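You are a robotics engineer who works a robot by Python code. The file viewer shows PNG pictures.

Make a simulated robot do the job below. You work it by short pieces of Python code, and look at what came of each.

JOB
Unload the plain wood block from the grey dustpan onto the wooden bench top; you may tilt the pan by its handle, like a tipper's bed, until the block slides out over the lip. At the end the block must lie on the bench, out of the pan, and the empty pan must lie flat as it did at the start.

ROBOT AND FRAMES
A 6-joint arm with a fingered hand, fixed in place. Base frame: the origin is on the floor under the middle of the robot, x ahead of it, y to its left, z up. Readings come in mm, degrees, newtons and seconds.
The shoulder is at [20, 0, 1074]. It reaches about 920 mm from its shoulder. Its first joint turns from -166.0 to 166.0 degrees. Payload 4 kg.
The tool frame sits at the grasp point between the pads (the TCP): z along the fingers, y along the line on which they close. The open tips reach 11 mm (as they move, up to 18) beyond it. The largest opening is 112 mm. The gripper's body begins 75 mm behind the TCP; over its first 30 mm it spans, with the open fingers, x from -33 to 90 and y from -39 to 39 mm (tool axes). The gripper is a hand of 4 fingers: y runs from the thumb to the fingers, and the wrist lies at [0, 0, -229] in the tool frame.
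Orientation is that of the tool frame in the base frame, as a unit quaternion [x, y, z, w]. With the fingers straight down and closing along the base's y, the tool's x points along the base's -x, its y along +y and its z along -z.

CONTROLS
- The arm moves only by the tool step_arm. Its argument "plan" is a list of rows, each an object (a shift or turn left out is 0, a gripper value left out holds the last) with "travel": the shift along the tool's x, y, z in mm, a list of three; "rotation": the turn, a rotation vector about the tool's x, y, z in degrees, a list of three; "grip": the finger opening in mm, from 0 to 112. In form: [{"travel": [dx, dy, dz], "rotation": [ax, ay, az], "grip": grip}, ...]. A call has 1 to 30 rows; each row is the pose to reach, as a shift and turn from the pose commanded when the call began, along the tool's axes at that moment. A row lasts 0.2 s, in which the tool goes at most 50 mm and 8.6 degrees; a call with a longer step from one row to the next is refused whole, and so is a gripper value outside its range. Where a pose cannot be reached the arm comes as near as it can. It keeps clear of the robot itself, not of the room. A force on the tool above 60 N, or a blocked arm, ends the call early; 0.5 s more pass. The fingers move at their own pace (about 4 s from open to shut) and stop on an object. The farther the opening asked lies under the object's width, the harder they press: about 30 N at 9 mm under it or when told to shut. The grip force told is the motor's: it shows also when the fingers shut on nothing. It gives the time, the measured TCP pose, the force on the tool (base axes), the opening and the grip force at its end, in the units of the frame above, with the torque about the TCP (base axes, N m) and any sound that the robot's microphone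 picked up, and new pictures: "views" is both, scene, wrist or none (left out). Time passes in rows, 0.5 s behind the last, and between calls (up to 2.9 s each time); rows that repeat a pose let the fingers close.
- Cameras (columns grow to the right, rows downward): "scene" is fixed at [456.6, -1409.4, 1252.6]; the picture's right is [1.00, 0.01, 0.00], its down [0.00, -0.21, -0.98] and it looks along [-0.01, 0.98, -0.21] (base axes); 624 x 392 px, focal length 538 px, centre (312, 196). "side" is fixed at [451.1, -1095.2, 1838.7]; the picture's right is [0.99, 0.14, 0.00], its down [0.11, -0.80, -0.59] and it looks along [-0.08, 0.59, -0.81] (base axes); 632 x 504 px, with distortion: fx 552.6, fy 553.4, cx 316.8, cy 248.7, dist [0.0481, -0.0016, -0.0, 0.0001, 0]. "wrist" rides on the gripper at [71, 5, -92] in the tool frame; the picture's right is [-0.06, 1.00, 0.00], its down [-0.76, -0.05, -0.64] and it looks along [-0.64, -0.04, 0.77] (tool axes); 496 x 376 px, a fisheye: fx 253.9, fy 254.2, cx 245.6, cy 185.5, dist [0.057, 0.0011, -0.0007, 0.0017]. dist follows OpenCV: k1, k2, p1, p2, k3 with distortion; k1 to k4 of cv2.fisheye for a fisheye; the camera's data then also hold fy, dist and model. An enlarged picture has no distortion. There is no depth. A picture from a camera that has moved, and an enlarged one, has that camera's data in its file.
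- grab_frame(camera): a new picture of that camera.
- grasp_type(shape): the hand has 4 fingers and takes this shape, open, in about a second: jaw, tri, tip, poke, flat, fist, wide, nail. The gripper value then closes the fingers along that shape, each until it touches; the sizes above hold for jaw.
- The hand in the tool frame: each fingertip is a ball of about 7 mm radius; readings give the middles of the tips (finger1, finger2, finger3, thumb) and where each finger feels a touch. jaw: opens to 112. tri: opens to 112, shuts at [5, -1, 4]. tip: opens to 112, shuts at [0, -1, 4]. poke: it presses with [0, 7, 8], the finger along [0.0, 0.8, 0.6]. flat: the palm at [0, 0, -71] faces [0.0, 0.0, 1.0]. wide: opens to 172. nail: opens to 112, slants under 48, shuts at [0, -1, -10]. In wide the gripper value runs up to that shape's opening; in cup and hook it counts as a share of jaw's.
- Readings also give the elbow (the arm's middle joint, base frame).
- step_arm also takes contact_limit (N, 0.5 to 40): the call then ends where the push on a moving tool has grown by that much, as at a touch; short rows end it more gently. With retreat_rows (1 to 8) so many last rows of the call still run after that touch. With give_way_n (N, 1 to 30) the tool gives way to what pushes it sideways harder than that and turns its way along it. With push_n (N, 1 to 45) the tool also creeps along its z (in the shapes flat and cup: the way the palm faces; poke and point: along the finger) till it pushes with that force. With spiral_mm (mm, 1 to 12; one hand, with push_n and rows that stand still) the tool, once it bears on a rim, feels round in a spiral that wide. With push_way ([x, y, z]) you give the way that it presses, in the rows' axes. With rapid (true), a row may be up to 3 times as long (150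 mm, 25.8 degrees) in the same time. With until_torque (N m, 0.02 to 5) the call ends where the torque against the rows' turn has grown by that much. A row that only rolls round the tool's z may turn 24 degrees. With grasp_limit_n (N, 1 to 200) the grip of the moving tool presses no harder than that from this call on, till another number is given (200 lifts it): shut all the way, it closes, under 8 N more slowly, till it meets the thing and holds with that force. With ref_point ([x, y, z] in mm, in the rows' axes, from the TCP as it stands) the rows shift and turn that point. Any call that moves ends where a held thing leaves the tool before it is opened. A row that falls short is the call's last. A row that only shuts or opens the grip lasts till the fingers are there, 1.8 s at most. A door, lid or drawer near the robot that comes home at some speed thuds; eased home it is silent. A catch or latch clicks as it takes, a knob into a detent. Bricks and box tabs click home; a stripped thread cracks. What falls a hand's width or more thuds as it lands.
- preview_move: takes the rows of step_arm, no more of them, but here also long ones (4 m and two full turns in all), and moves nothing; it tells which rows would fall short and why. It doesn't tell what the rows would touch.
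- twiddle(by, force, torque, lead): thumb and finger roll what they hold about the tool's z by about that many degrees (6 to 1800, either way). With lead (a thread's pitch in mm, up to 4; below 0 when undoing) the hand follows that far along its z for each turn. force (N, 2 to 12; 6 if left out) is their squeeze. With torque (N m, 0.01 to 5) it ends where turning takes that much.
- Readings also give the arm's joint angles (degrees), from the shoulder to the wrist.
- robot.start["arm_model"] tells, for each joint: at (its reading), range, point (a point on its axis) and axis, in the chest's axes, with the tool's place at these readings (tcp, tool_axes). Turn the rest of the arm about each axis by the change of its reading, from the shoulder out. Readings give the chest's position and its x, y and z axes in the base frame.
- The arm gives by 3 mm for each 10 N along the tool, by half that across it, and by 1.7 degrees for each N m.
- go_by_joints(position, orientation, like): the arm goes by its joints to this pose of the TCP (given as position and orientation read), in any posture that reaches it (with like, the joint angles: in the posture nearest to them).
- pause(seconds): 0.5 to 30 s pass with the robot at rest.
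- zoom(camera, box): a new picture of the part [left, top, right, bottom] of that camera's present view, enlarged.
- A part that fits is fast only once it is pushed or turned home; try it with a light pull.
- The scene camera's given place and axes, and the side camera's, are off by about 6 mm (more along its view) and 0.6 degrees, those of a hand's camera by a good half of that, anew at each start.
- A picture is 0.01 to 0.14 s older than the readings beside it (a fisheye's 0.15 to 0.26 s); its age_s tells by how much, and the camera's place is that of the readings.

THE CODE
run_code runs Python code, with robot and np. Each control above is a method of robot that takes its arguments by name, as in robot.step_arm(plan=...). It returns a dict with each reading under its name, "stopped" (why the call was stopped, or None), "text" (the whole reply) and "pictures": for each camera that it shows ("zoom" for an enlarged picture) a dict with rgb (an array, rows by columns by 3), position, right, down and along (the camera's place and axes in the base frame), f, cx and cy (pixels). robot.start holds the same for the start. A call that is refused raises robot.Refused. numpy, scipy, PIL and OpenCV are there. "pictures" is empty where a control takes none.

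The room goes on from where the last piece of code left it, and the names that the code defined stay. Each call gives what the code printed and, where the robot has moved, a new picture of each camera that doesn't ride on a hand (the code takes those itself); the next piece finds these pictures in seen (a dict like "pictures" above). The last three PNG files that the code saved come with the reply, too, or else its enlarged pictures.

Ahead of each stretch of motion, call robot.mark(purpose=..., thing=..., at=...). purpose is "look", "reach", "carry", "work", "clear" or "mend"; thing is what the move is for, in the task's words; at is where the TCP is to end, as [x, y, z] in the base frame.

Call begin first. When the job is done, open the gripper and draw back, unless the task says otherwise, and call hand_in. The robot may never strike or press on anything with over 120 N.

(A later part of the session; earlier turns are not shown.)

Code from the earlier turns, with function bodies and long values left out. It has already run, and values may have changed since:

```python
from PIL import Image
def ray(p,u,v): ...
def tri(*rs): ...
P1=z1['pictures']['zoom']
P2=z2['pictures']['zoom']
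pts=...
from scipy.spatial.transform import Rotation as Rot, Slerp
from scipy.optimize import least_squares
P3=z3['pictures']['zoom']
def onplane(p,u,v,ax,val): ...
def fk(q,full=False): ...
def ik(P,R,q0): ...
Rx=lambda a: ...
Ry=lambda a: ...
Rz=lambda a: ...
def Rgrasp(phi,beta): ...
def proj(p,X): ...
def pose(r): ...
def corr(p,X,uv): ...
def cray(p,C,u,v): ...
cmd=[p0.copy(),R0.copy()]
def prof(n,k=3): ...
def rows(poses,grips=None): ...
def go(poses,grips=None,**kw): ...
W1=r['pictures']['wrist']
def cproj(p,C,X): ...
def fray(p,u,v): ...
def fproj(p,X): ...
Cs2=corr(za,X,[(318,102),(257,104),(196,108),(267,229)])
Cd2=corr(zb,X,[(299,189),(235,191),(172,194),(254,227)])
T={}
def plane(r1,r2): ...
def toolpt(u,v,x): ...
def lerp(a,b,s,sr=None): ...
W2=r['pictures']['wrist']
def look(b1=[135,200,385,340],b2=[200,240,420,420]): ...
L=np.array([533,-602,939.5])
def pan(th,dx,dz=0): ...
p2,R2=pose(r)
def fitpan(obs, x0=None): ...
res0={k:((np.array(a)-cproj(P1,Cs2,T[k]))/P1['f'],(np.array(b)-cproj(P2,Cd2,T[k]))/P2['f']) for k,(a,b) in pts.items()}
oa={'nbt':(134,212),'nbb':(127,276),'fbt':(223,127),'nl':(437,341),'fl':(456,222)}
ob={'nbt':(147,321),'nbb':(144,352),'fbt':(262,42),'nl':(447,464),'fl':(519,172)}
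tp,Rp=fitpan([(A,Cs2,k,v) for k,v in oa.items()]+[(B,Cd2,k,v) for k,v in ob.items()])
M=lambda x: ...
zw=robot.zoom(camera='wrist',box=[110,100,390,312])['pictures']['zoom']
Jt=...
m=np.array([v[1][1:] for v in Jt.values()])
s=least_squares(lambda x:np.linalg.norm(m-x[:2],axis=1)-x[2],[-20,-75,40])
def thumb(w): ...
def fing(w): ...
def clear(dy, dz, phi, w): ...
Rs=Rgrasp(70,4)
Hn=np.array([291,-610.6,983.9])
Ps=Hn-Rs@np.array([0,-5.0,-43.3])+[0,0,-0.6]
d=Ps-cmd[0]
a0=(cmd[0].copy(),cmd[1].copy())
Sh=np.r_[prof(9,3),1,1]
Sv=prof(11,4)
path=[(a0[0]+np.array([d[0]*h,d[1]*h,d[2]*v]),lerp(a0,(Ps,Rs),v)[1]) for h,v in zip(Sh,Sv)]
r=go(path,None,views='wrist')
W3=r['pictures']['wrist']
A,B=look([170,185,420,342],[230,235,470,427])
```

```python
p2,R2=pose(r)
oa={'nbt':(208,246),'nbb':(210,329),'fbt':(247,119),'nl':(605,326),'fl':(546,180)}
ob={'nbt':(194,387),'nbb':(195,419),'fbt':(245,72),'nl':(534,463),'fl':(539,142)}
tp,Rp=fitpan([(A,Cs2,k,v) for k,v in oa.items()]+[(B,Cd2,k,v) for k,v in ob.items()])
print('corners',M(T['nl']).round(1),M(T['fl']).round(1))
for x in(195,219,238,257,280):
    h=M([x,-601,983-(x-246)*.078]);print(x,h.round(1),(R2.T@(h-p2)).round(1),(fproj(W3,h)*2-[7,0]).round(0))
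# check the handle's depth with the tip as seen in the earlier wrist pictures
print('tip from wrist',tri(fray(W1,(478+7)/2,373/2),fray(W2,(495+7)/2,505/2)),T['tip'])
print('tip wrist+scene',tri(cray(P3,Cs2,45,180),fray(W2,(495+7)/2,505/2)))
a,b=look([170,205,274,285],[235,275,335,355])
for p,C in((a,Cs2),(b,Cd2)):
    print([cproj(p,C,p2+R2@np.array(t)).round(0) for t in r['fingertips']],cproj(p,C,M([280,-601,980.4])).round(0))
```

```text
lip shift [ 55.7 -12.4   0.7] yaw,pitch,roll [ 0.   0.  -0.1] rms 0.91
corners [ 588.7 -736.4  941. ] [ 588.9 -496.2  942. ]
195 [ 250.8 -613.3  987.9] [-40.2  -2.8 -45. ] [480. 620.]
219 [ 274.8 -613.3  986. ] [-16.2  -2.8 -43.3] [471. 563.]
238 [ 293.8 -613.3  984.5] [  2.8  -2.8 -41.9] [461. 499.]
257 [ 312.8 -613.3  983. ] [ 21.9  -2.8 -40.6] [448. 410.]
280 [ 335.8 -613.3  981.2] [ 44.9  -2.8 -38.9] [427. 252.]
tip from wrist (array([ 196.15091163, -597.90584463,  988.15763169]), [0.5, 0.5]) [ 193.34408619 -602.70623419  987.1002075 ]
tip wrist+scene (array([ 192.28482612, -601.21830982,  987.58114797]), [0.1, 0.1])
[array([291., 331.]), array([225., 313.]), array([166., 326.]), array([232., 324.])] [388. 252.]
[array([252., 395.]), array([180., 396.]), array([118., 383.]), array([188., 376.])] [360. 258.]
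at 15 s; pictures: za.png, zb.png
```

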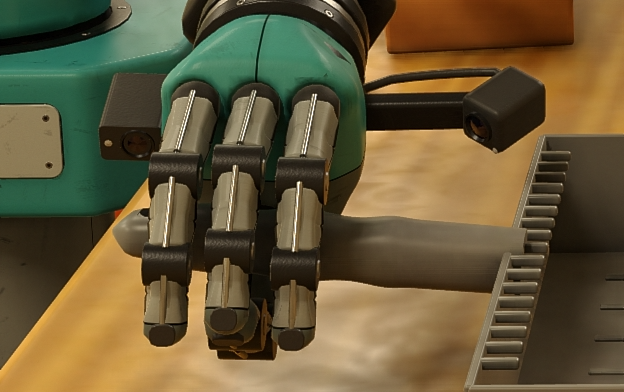

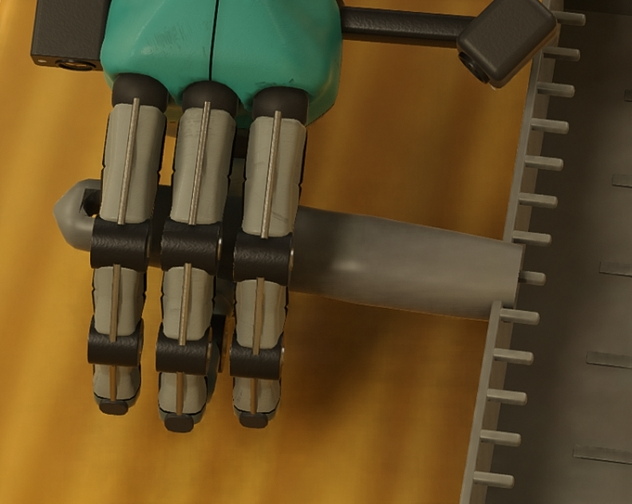

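```python
H2=np.array([293.8,-613.3,984.0])
seq=[(5,-39,-9.8,70),(10,-37.5,-8.3,70),(15,-35.5,-6.8,70),(20,-33,-5.3,70),(24,-30,-4,70),(28,-26,-3,70),(32,-21,-2,70.3),(32,-15,-1.5,71),(32,-9,-.7,72),(32,-3,.3,73.5),(32,1.7,1,74.5),(32,4,1.3,75)]
path=[(H2+[0,dy,dz],Rgrasp(ph,4)) for w,dy,dz,ph in seq]
robot.mark(purpose='mend',thing='dustpan handle',at=path[-1][0].tolist())
r=go(path,[s[0] for s in seq],views='wrist')
W3=r['pictures']['wrist'];Image.fromarray(W3['rgb']).resize((992,752),Image.LANCZOS).save('w3.png')
p2,R2=pose(r)
for x in(193,219,238,257,280):
    h=M([x,-601,982.5-(x-246)*.078]);print(x,h.round(1),(R2.T@(h-p2)).round(1),(fproj(W3,h)*2-[7,0]).round(0))
a,b=look([170,215,274,280],[235,265,335,345])
for p,C in((a,Cs2),(b,Cd2)):
    print([cproj(p,C,p2+R2@np.array(t)).round(0) for t in r['fingertips']],cproj(p,C,M([280,-601,980.4])).round(0))
```

```text
t: 17.4
position: [292.9, -609.6, 987.2]
orientation: [0.795, 0.043, -0.004, 0.606]
force: [0.5, -0.3, 0.9]
moment: [-0.01, 0.03, -0.01]
width: 32.6
finger_force: 0.1
shape: jaw
fingertips: [[18.9, 22.2, 4.4], [0.3, 22.7, 3.3], [-19.4, 21.7, 4.3], [-0.1, -24.6, 3.1]]
joint angles: [48.9, 51.2, 0.0, 106.3, 48.1, -36.7, 42.1]
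elbow: [234.7, -246.3, 1291.0]
joints allow a turn about the tool's z of: [130.0, -210.0]
chest position: [-0.4, -0.1, 1074.0]
chest axes: [[1.0, 0.0, 0.0], [0.0, 1.0, 0.0], [0.0, 0.0, 1.0]] 
stopped: None
193 [ 248.8 -613.3  987.6] [-44.2  -1.9   1.5] [489. 472.]
219 [ 274.8 -613.3  985.5] [-18.2  -2.    3.2] [483. 403.]
238 [ 293.8 -613.3  984. ] [ 0.8 -2.   4.5] [478. 340.]
257 [ 312.8 -613.3  982.5] [19.8 -2.1  5.7] [471. 265.]
280 [ 335.8 -613.3  980.7] [42.8 -2.1  7.3] [462. 158.]
[array([313., 163.]), array([240., 156.]), array([161., 158.]), array([241., 308.])] [405. 250.]
[array([273., 282.]), array([207., 271.]), array([135., 269.]), array([214., 313.])] [360. 321.]
at 17 s; pictures: scene, side, w3.png, za.png, zb.png
```

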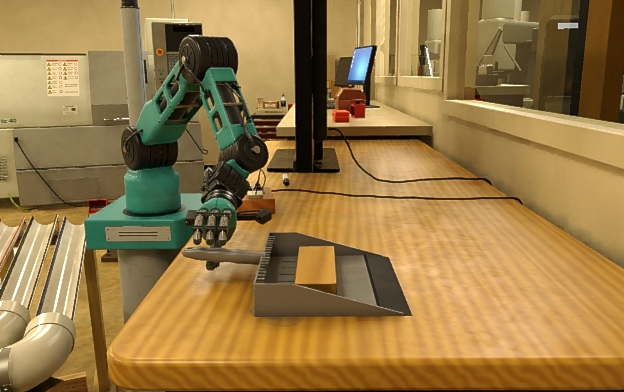

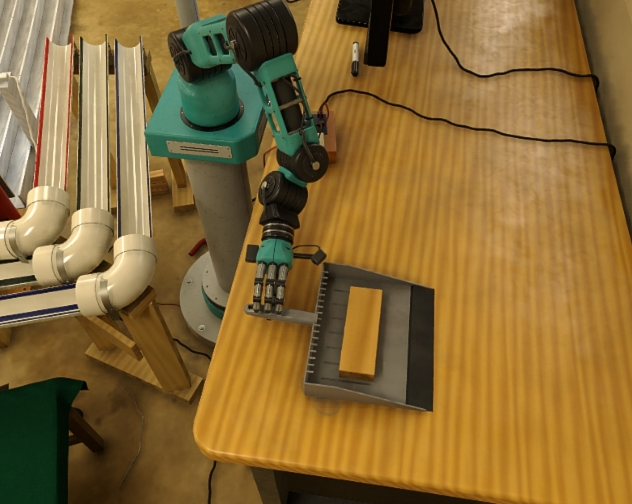

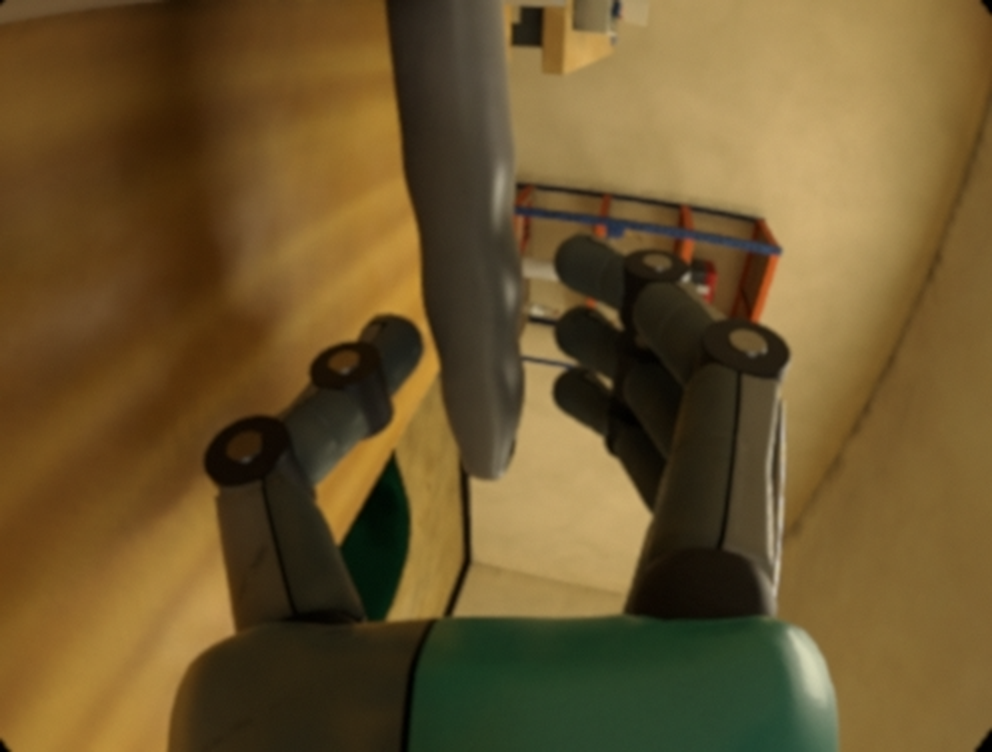

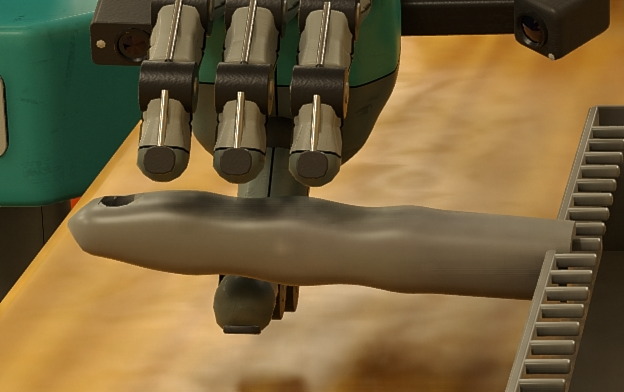

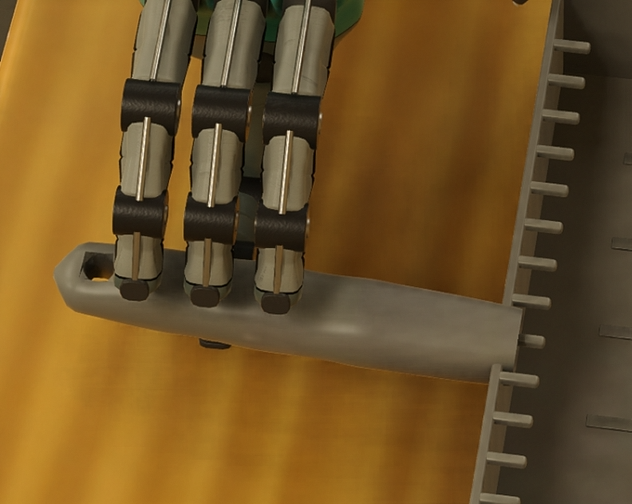

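```python
path=[(H2+[0,4.1,0.8],Rgrasp(77,4)),(H2+[0,4.2,0.4],Rgrasp(79,4)),(H2+[0,4.3,0.2],Rgrasp(81,4)),(H2+[0,4.3,0.2],Rgrasp(81,4))]
robot.mark(purpose='mend',thing='dustpan handle',at=path[-1][0].tolist())
r=go(path,[29,25.5,25.5,0],views='wrist')
W3=r['pictures']['wrist'];Image.fromarray(W3['rgb']).resize((992,752),Image.LANCZOS).save('w3.png')
p2,R2=pose(r)
print([(p2+R2@np.array(t)-H2).round(1) for t in r['fingertips']])
print([(p2+R2@np.array(t)-H2).round(1) for t in r['touch'] if t is not None and not isinstance(t,str)])
a,b=look([170,215,274,280],[235,265,335,345])
```

```text
t: 19.5
position: [293.9, -610.0, 983.6]
orientation: [0.76, 0.05, -0.005, 0.648]
force: [1.0, -0.8, 0.5]
moment: [-0.15, 0.02, 0.01]
width: 19.0
finger_force: 30.5
shape: jaw
fingertips: [[19.5, 14.8, 4.4], [0.4, 14.2, 3.1], [-19.1, 15.4, 3.9], [-0.3, -16.6, 2.3]]
touch: [[18.6, 10.3, 3.4], [0.6, 11.7, 5.1], [-18.6, 11.1, 5.9], [0.2, -12.4, 2.3]]
joint angles: [47.7, 55.8, 0.0, 106.1, 57.9, -42.8, 50.5]
elbow: [251.3, -252.0, 1261.6]
joints allow a turn about the tool's z of: [120.0, -220.0]
chest position: [-0.4, -0.1, 1074.0]
chest axes: [[1.0, 0.0, 0.0], [0.0, 1.0, 0.0], [0.0, 0.0, 1.0]] 
stopped: None
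[array([21. , -2. , 12.1]), array([ 1.8, -1.9, 13.1]), array([-17.4,  -4.3,  15.5]), array([ -1.4,   3.6, -17.1])]
[array([19.7, -0.4,  7.8]), array([ 2. , -3.5, 10.3]), array([-17.2,  -5.5,  10.9]), array([ -0.6,   3. , -13. ])]
at 20 s; pictures: scene, side, w3.png, za.png, zb.png
```

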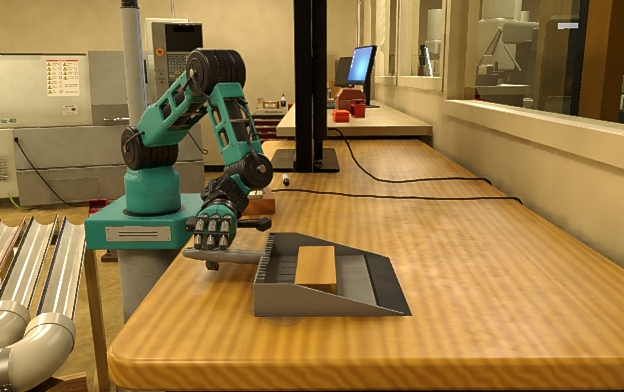

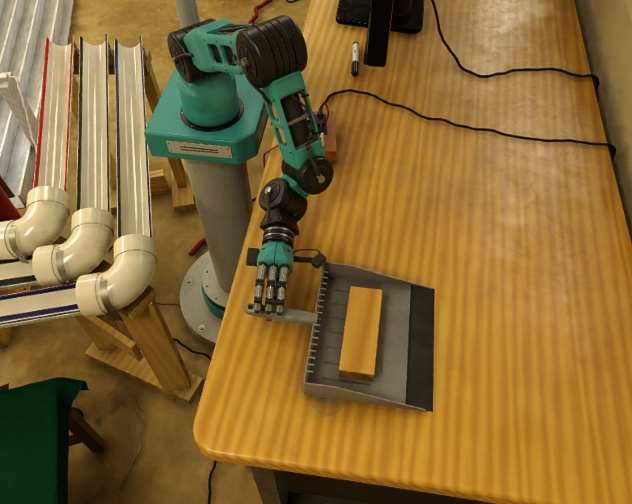

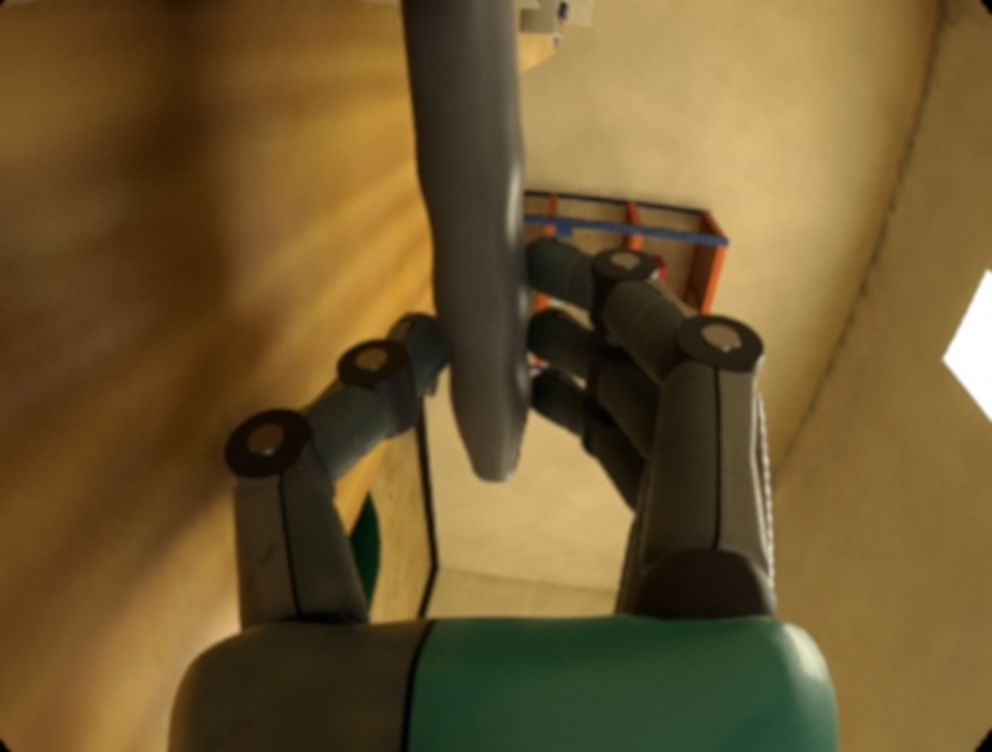

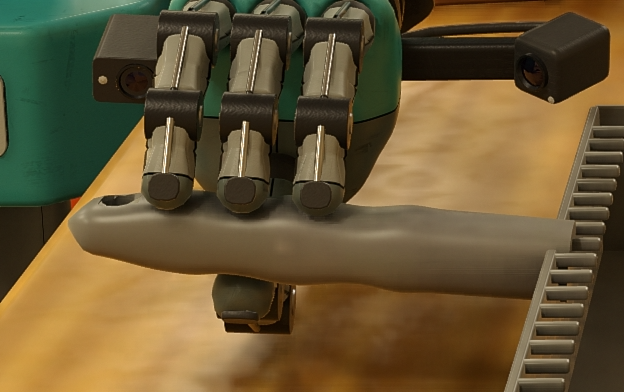

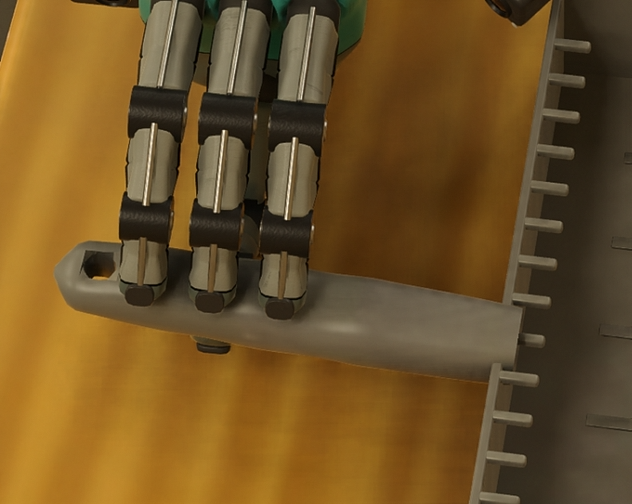

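```python
L2=L+np.array([55.7,-12.4,0.]);Gc,Rc=cmd[0].copy(),cmd[1].copy()
Hc=Gc+Rc@np.array([0,-0.7,3.2]);hax=Ry(4.5)@np.array([1.,0,0])
def pan(th,dx=0,dy=0,roll=0,dz=0):
    Q=Rot.from_rotvec(-hax*np.radians(roll)).as_matrix();g=Hc+Q@(Gc-Hc)
    return (L2+[dx,dy,dz]+Ry(th)@(g-L2),Ry(th)@Q@Rc)
path=[pan(10*s,roll=3*min(1,1.5*s)) for s in prof(7,2)]
print(robot.preview_move(plan=rows(path+[pan(t,roll=3) for t in(20,30,40,50,55,60,65)]))['text'])
robot.mark(purpose='work',thing='dustpan',at=path[-1][0].tolist())
r=go(path,None,views='wrist')
W3=r['pictures']['wrist'];Image.fromarray(W3['rgb']).resize((992,752),Image.LANCZOS).save('w3.png')
A,B=look([170,170,440,340],[230,225,480,425])
```

```text
every row is in reach
fingertips at the last pose, as now bent (base frame): [[525.0, -614.0, 1214.0], [518.0, -616.0, 1231.0], [511.0, -617.0, 1249.0], [489.0, -610.0, 1221.0]]
t: 21.2
position: [306.1, -609.5, 1035.5]
orientation: [0.74, 0.107, -0.07, 0.66]
force: [0.8, 1.0, -1.8]
moment: [-0.02, 0.02, 0.01]
width: 19.4
finger_force: 30.5
shape: jaw
fingertips: [[19.5, 14.8, 4.4], [0.4, 14.2, 3.1], [-19.1, 15.4, 3.9], [-0.3, -16.6, 2.3]]
touch: [[19.2, 11.1, 3.8], [0.2, 10.8, 4.2], [-18.9, 10.8, 5.1], [0.2, -10.8, 1.9]]
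joint angles: [46.1, 51.0, 0.0, 105.0, 58.1, -38.9, 37.0]
elbow: [245.5, -234.4, 1287.8]
joints allow a turn about the tool's z of: [130.0, -210.0]
chest position: [-0.4, -0.1, 1074.0]
chest axes: [[1.0, 0.0, 0.0], [0.0, 1.0, 0.0], [0.0, 0.0, 1.0]] 
stopped: None
at 21 s; pictures: scene, side, w3.png, za.png, zb.png
```

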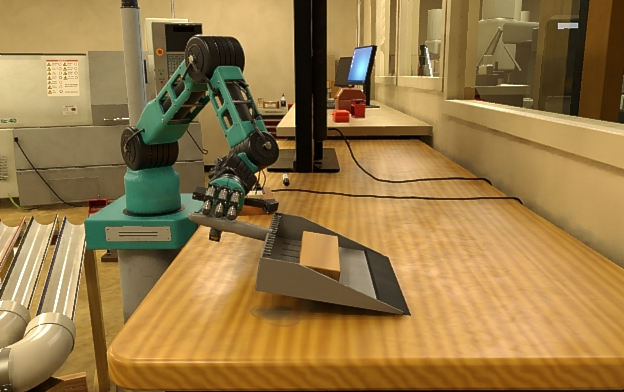

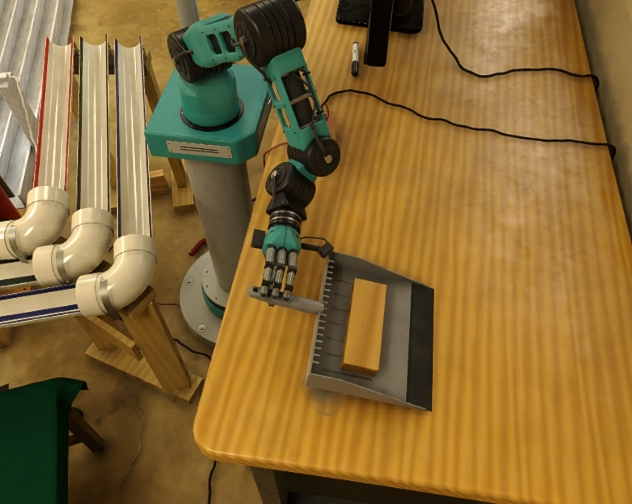

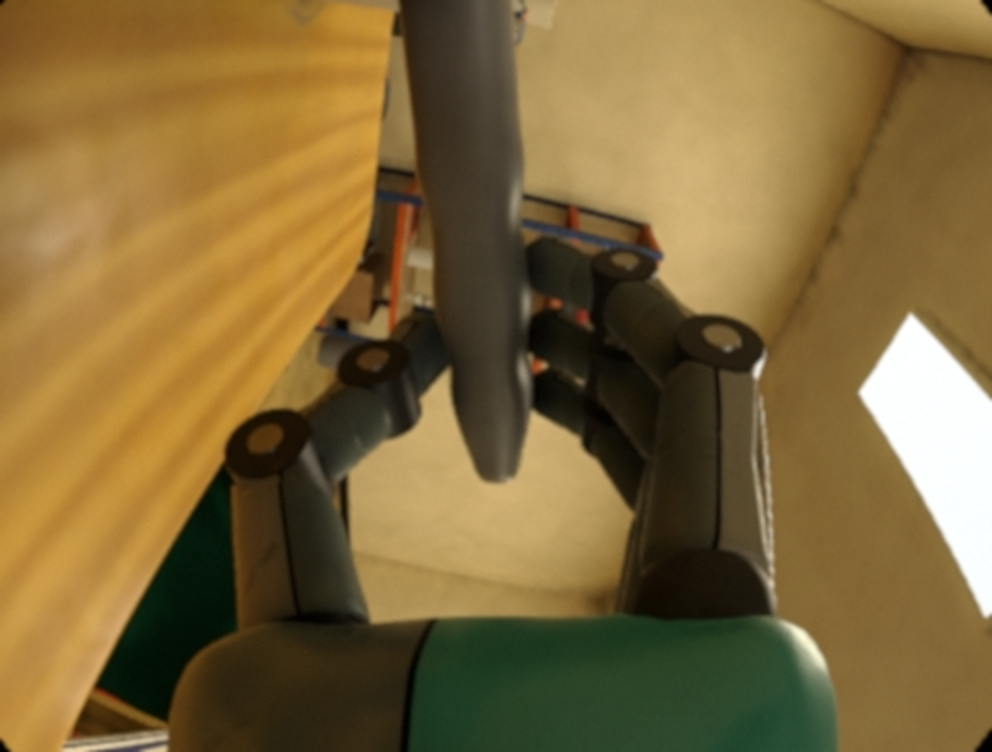

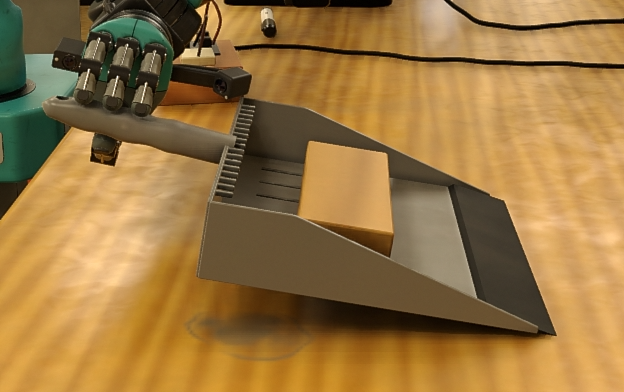

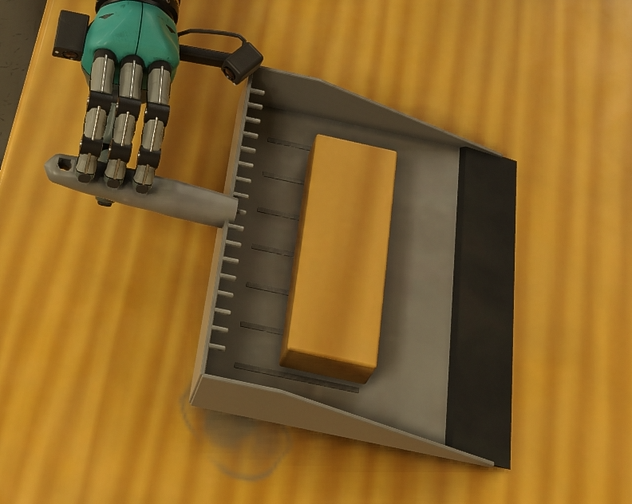

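```python
path=[pan(10+24*s,roll=3) for s in prof(11,1)]
robot.mark(purpose='work',thing='dustpan',at=path[-1][0].tolist())
r=go(path,None,views='wrist')
W3=r['pictures']['wrist'];Image.fromarray(W3['rgb']).resize((992,752),Image.LANCZOS).save('w3.png')
A,B=look([190,130,520,337],[270,215,530,423])
```

```text
t: 23.8
position: [369.9, -608.6, 1142.3]
orientation: [0.709, 0.242, -0.222, 0.624]
force: [-0.8, 0.9, -2.2]
moment: [-0.03, 0.01, 0.01]
width: 19.4
finger_force: 30.0
shape: jaw
fingertips: [[19.5, 14.8, 4.4], [0.4, 14.2, 3.1], [-19.1, 15.4, 3.9], [-0.3, -16.6, 2.3]]
touch: [[18.7, 11.1, 3.9], [0.7, 11.4, 3.1], [-19.0, 10.5, 4.8], [0.2, -10.0, 2.1]]
joint angles: [40.3, 43.8, 0.0, 89.8, 54.7, -20.3, -3.7]
elbow: [248.1, -190.8, 1328.7]
joints allow a turn about the tool's z of: [170.0, -160.0]
chest position: [-0.4, -0.1, 1074.0]
chest axes: [[1.0, 0.0, 0.0], [0.0, 1.0, 0.0], [0.0, 0.0, 1.0]] 
stopped: None
at 24 s; pictures: scene, side, w3.png, za.png, zb.png
```

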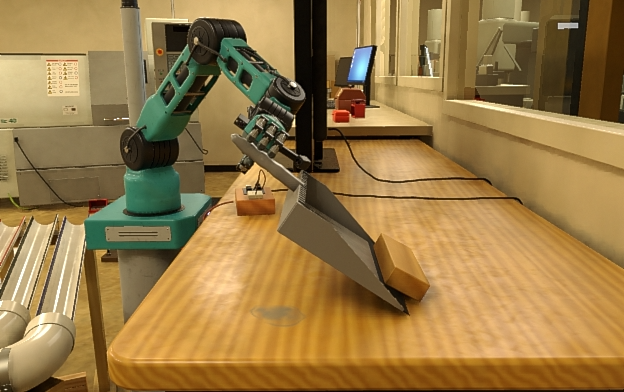

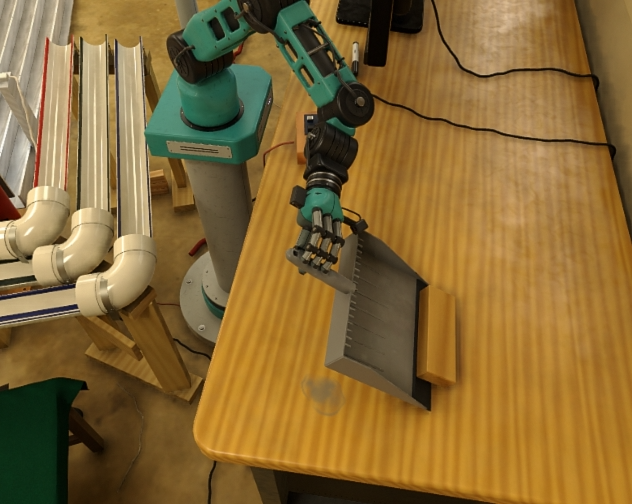

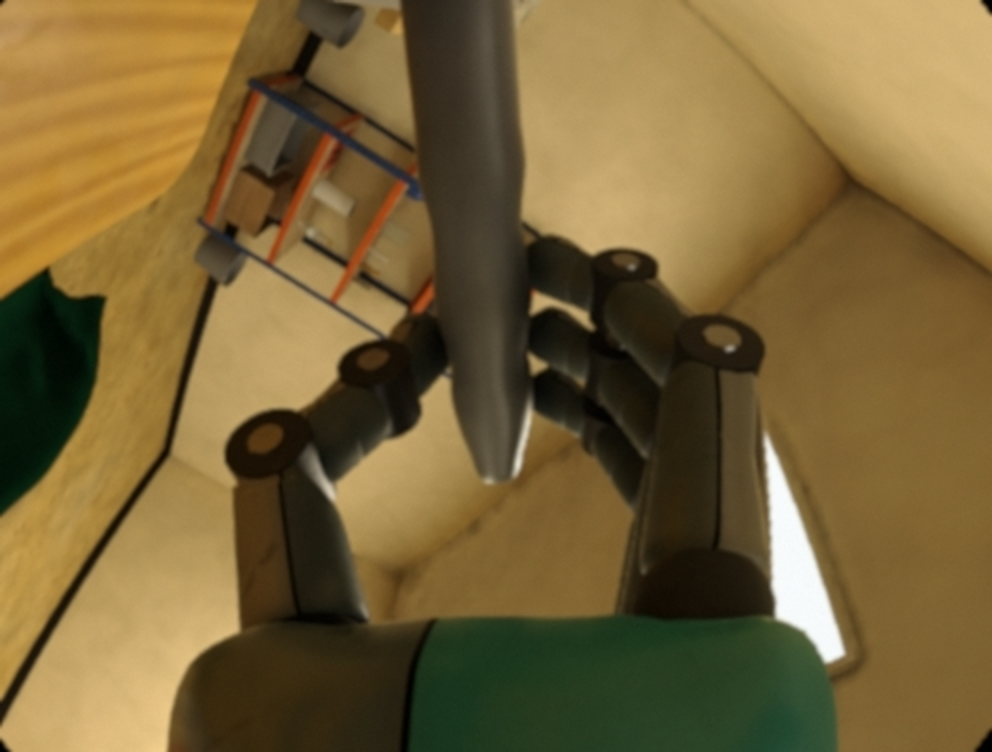

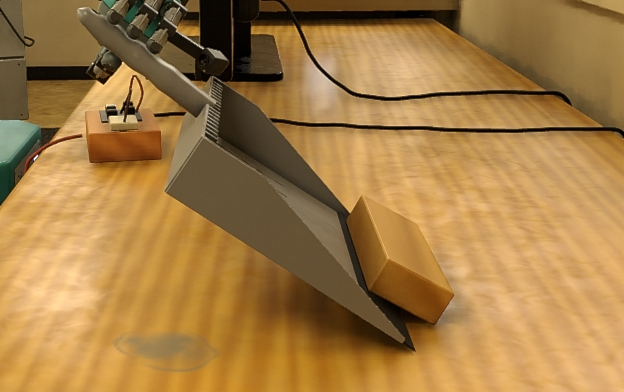

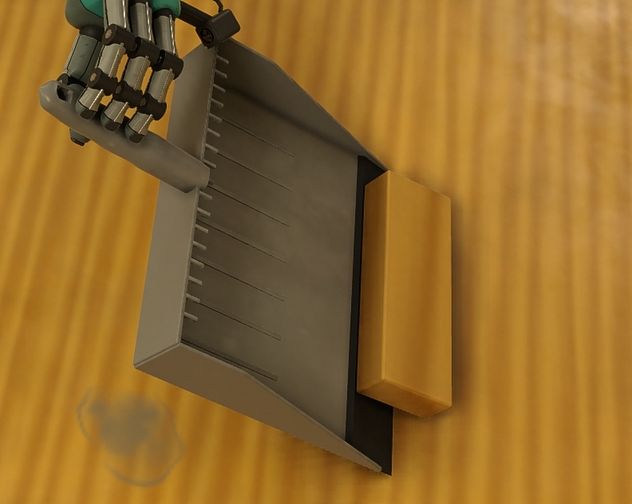

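```python
for k,a,b in(('front',(434,324),(432,416)),('rear',(368,289),(358,392)),('nl',(415,351),(391,475))):
    print(k,*tri(cray(A,Cs2,*a),cray(B,Cd2,*b)))
oa={'nbt':(200,137),'nbb':(165,190),'nl':(415,351),'fbt':(213,77)}
ob={'nbt':(181,343),'nbb':(134,367),'nl':(391,475)}
tp,Rp=fitpan([(A,Cs2,k,v) for k,v in oa.items()]+[(B,Cd2,k,v) for k,v in ob.items()])
```

```text
front [ 610.33839272 -689.9108515   941.8656504 ] [4.8, 4.8]
rear [ 557.09347651 -692.57512935  970.5750245 ] [2.6, 2.6]
nl [ 585.39179696 -736.56574967  941.30966439] [2.1, 2.1]
lip shift [ 52.5 -11.6  -0.4] yaw,pitch,roll [-0.  34.5 -0.1] rms 2.13
at 24 s; pictures: none, as the robot has not moved
```

```python
path=[pan(34-9*s**2,-55*s,11.8*s,roll=3) for s in prof(11,3)]
robot.mark(purpose='work',thing='dustpan',at=path[-1][0].tolist())
r=go(path,None,views='wrist')
W3=r['pictures']['wrist'];Image.fromarray(W3['rgb']).resize((992,752),Image.LANCZOS).save('w3.png')
A,B=look([160,140,470,335],[230,215,490,423])
```

```text
t: 26.4
position: [284.8, -598.1, 1105.2]
orientation: [0.725, 0.193, -0.164, 0.641]
force: [-0.5, 0.2, -1.3]
moment: [-0.03, 0.05, 0.02]
width: 19.4
finger_force: 29.9
shape: jaw
fingertips: [[19.5, 14.8, 4.4], [0.4, 14.2, 3.1], [-19.1, 15.4, 3.9], [-0.3, -16.6, 2.3]]
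touch: [[19.1, 11.3, 4.5], [-0.3, 10.6, 3.7], [-19.2, 10.7, 5.2], [0.1, -11.3, 1.6]]
joint angles: [46.8, 40.4, 0.0, 108.9, 54.5, -34.3, 15.6]
elbow: [214.6, -206.0, 1347.5]
joints allow a turn about the tool's z of: [150.0, -180.0]
chest position: [-0.4, -0.1, 1074.0]
chest axes: [[1.0, 0.0, 0.0], [0.0, 1.0, 0.0], [0.0, 0.0, 1.0]] 
stopped: None
at 26 s; pictures: scene, side, w3.png, za.png, zb.png
```

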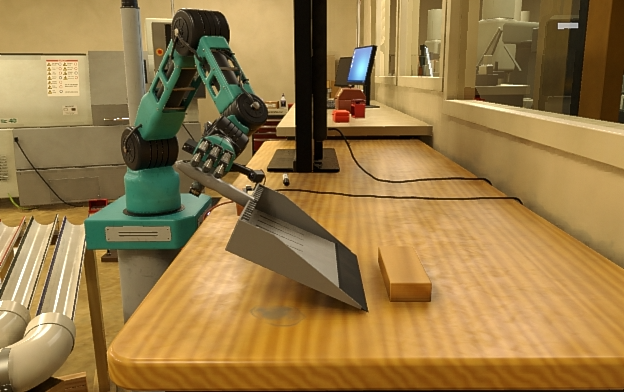

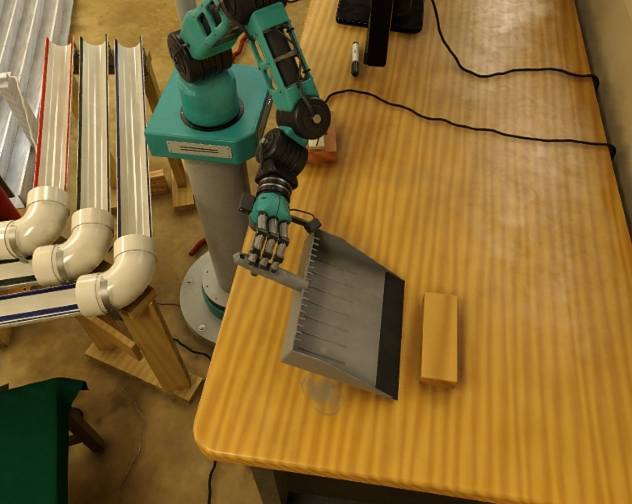

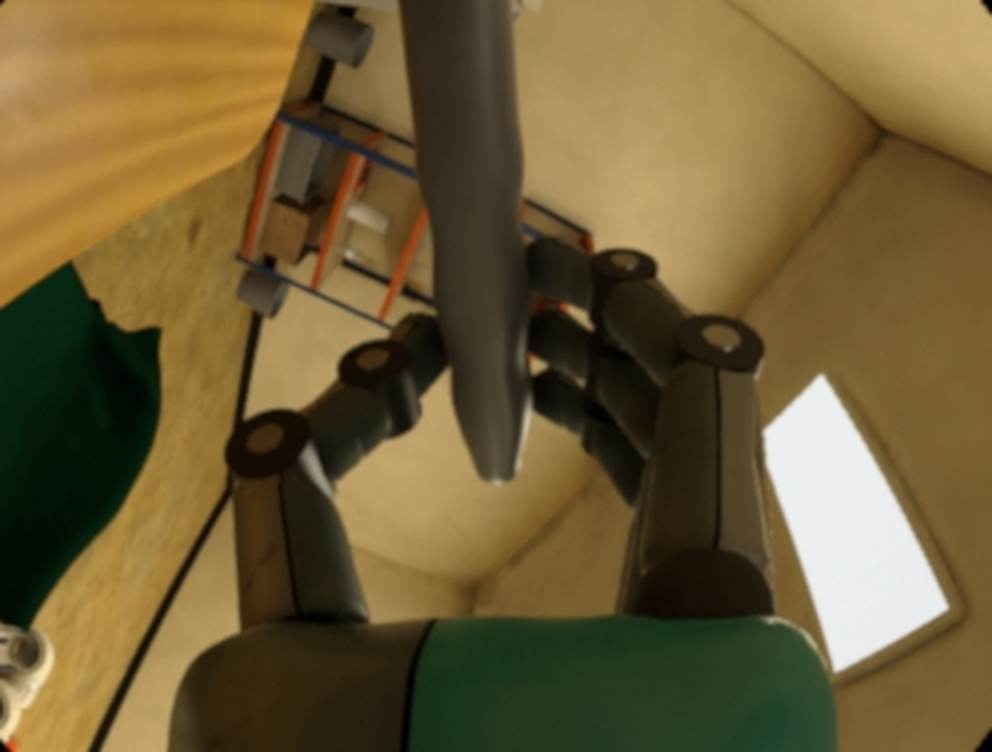

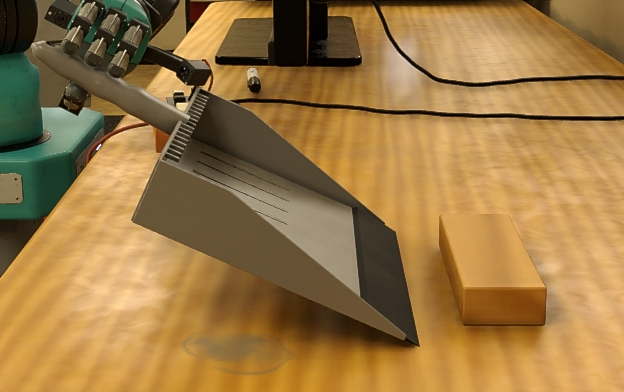

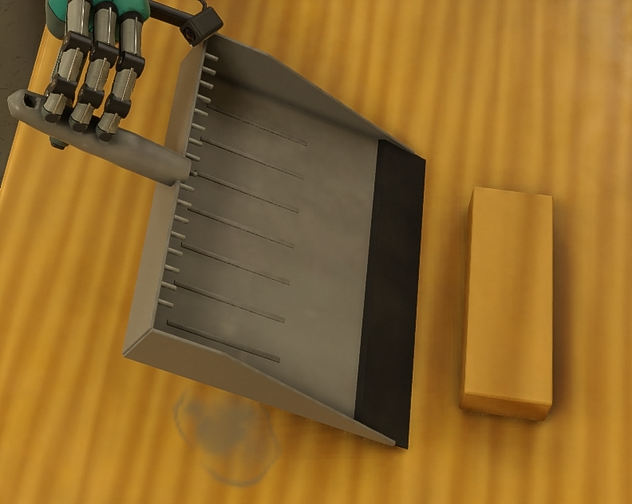

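```python
S=prof(13,4)
path=[pan(25*(1-s),-55.5,12.2,roll=3-2.3*max(0,(i-8)/4)) for i,s in enumerate(S)]
robot.mark(purpose='carry',thing='dustpan',at=path[-1][0].tolist())
r=go(path,None,views='wrist')
W3=r['pictures']['wrist'];Image.fromarray(W3['rgb']).resize((992,752),Image.LANCZOS).save('w3.png')
A,B=look()
```

```text
t: 29.6
position: [238.6, -596.3, 986.0]
orientation: [0.756, 0.049, -0.004, 0.652]
force: [-0.3, -0.1, -0.9]
moment: [-0.16, 0.01, -0.02]
width: 19.2
finger_force: 29.4
shape: jaw
fingertips: [[19.1, 14.0, 3.7], [0.4, 14.2, 3.1], [-19.1, 15.4, 3.9], [-0.3, -16.6, 2.3]]
touch: [[18.5, 9.2, 4.4], [-0.2, 10.6, 4.3], [-19.7, 11.6, 5.3], [0.9, -11.9, 2.2]]
joint angles: [51.6, 54.8, 0.0, 115.8, 63.8, -50.7, 59.5]
elbow: [229.4, -268.2, 1267.5]
joints allow a turn about the tool's z of: [110.0, -230.0]
chest position: [-0.4, -0.1, 1074.0]
chest axes: [[1.0, 0.0, 0.0], [0.0, 1.0, 0.0], [0.0, 0.0, 1.0]] 
stopped: None
at 30 s; pictures: scene, side, w3.png, za.png, zb.png
```

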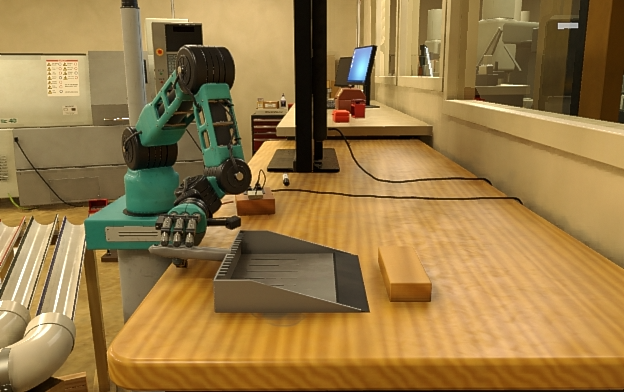

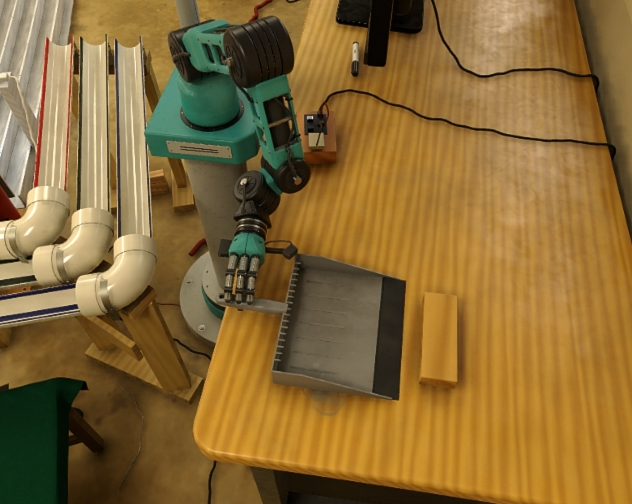

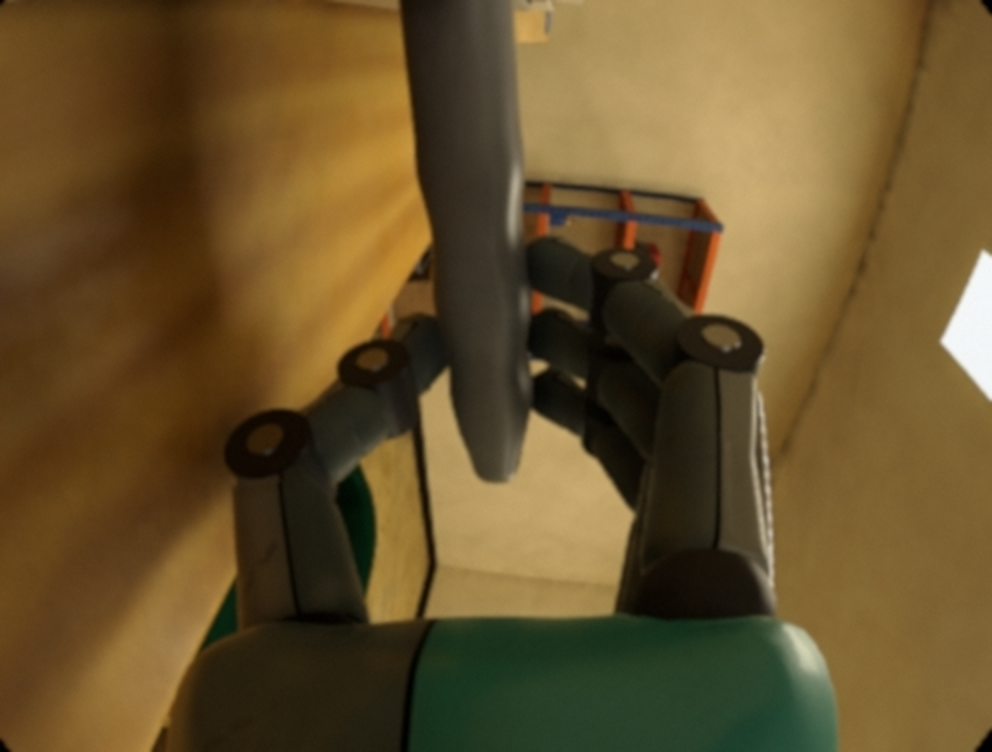

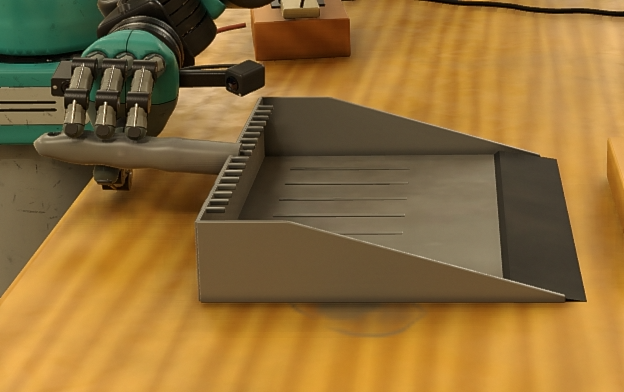

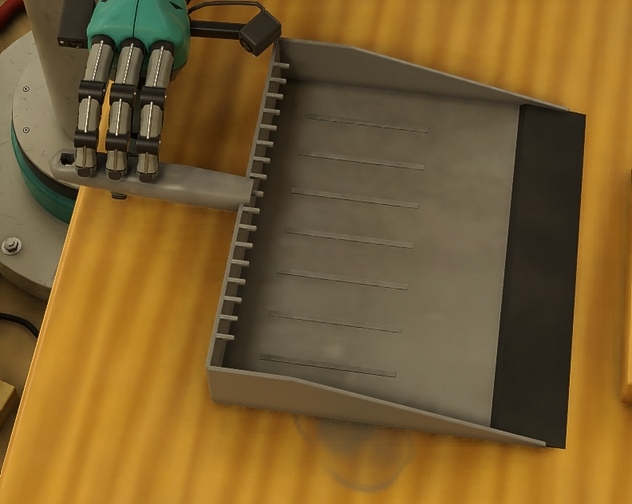

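```python
c0=cmd[0].copy()
seq=[(26,0,0,81.7),(29,1,0.3,79),(33,5,1,76),(33,13,3,73),(33,25,7,71),(37,39,15,70),(43,52,29,70),(50,63,48,70),(58,71,70,70),(66,76,90,70),(74,79,104,70),(80,80,110,70)]
path=[(cmd[0].copy(),cmd[1].copy())]+[(c0+[-0.15*dy,dy,dz],Rgrasp(ph,4)) for w,dy,dz,ph in seq[1:]]
pv=robot.preview_move(plan=rows(path))['text'];print(pv)
if 'every row' in pv:
    robot.mark(purpose='clear',thing='dustpan',at=path[-1][0].tolist())
    r=go(path,[s[0] for s in seq])
    A,B=look([135,170,455,371],[200,220,480,443])
    print({k:(cproj(A,Cs2,T[k])+res0[k][0]*A['f']).round(0).tolist()+(cproj(B,Cd2,T[k])+res0[k][1]*B['f']).round(0).tolist() for k in('nbt','nbb','fbt','nl','fl','tip')})
```

```text
every row is in reach
fingertips at the last pose, as now bent (base frame): [[247.0, -524.0, 1106.0], [228.0, -526.0, 1108.0], [209.0, -527.0, 1109.0], [226.0, -513.0, 1080.0]]
t: 33.1
position: [228.2, -514.8, 1096.9]
orientation: [0.82, 0.043, -0.005, 0.571]
force: [0.3, -0.1, 0.2]
moment: [0.01, 0.02, -0.01]
width: 70.6
finger_force: 0.0
shape: jaw
fingertips: [[19.1, 44.0, 3.3], [-0.1, 44.8, 4.9], [-19.1, 43.5, 4.7], [-0.2, -44.1, 3.3]]
joint angles: [48.2, 25.0, 0.0, 128.6, 43.1, -29.7, 37.3]
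elbow: [151.7, -148.9, 1409.7]
joints allow a turn about the tool's z of: [130.0, -210.0]
chest position: [-0.4, -0.1, 1074.0]
chest axes: [[1.0, 0.0, 0.0], [0.0, 1.0, 0.0], [0.0, 0.0, 1.0]] 
stopped: None
{'nbt': [153.0, 216.0, 160.0, 343.0], 'nbb': [155.0, 279.0, 166.0, 370.0], 'fbt': [202.0, 119.0, 216.0, 79.0], 'nl': [458.0, 277.0, 449.0, 406.0], 'fl': [433.0, 165.0, 463.0, 138.0], 'tip': [24.0, 157.0, 34.0, 181.0]}
at 33 s; pictures: scene, side, za.png, zb.png
```

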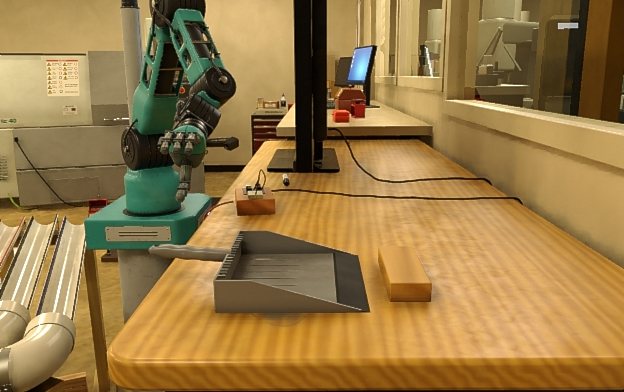

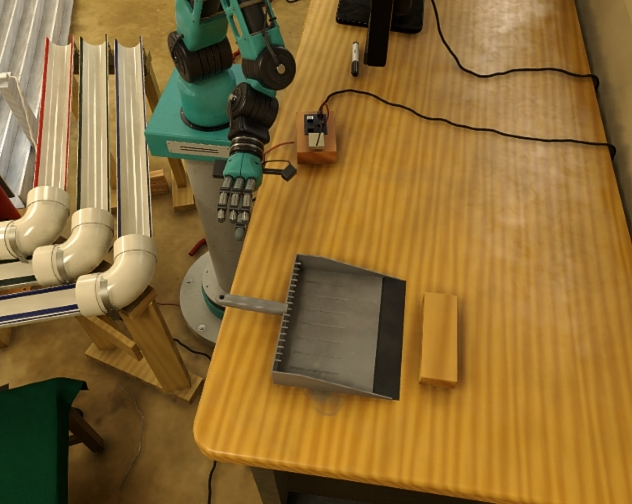

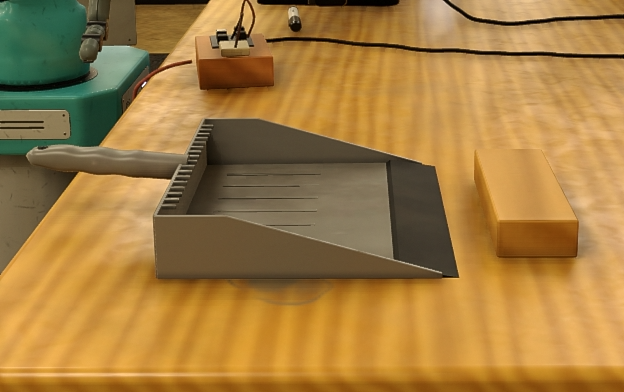

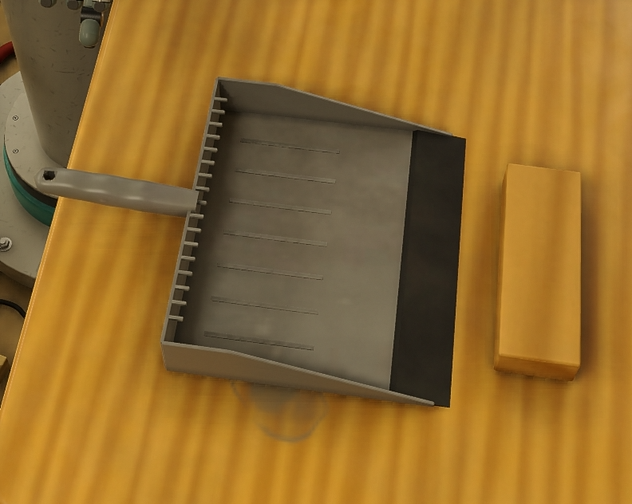

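Request:
hand_in()

```text
Handed in.
```

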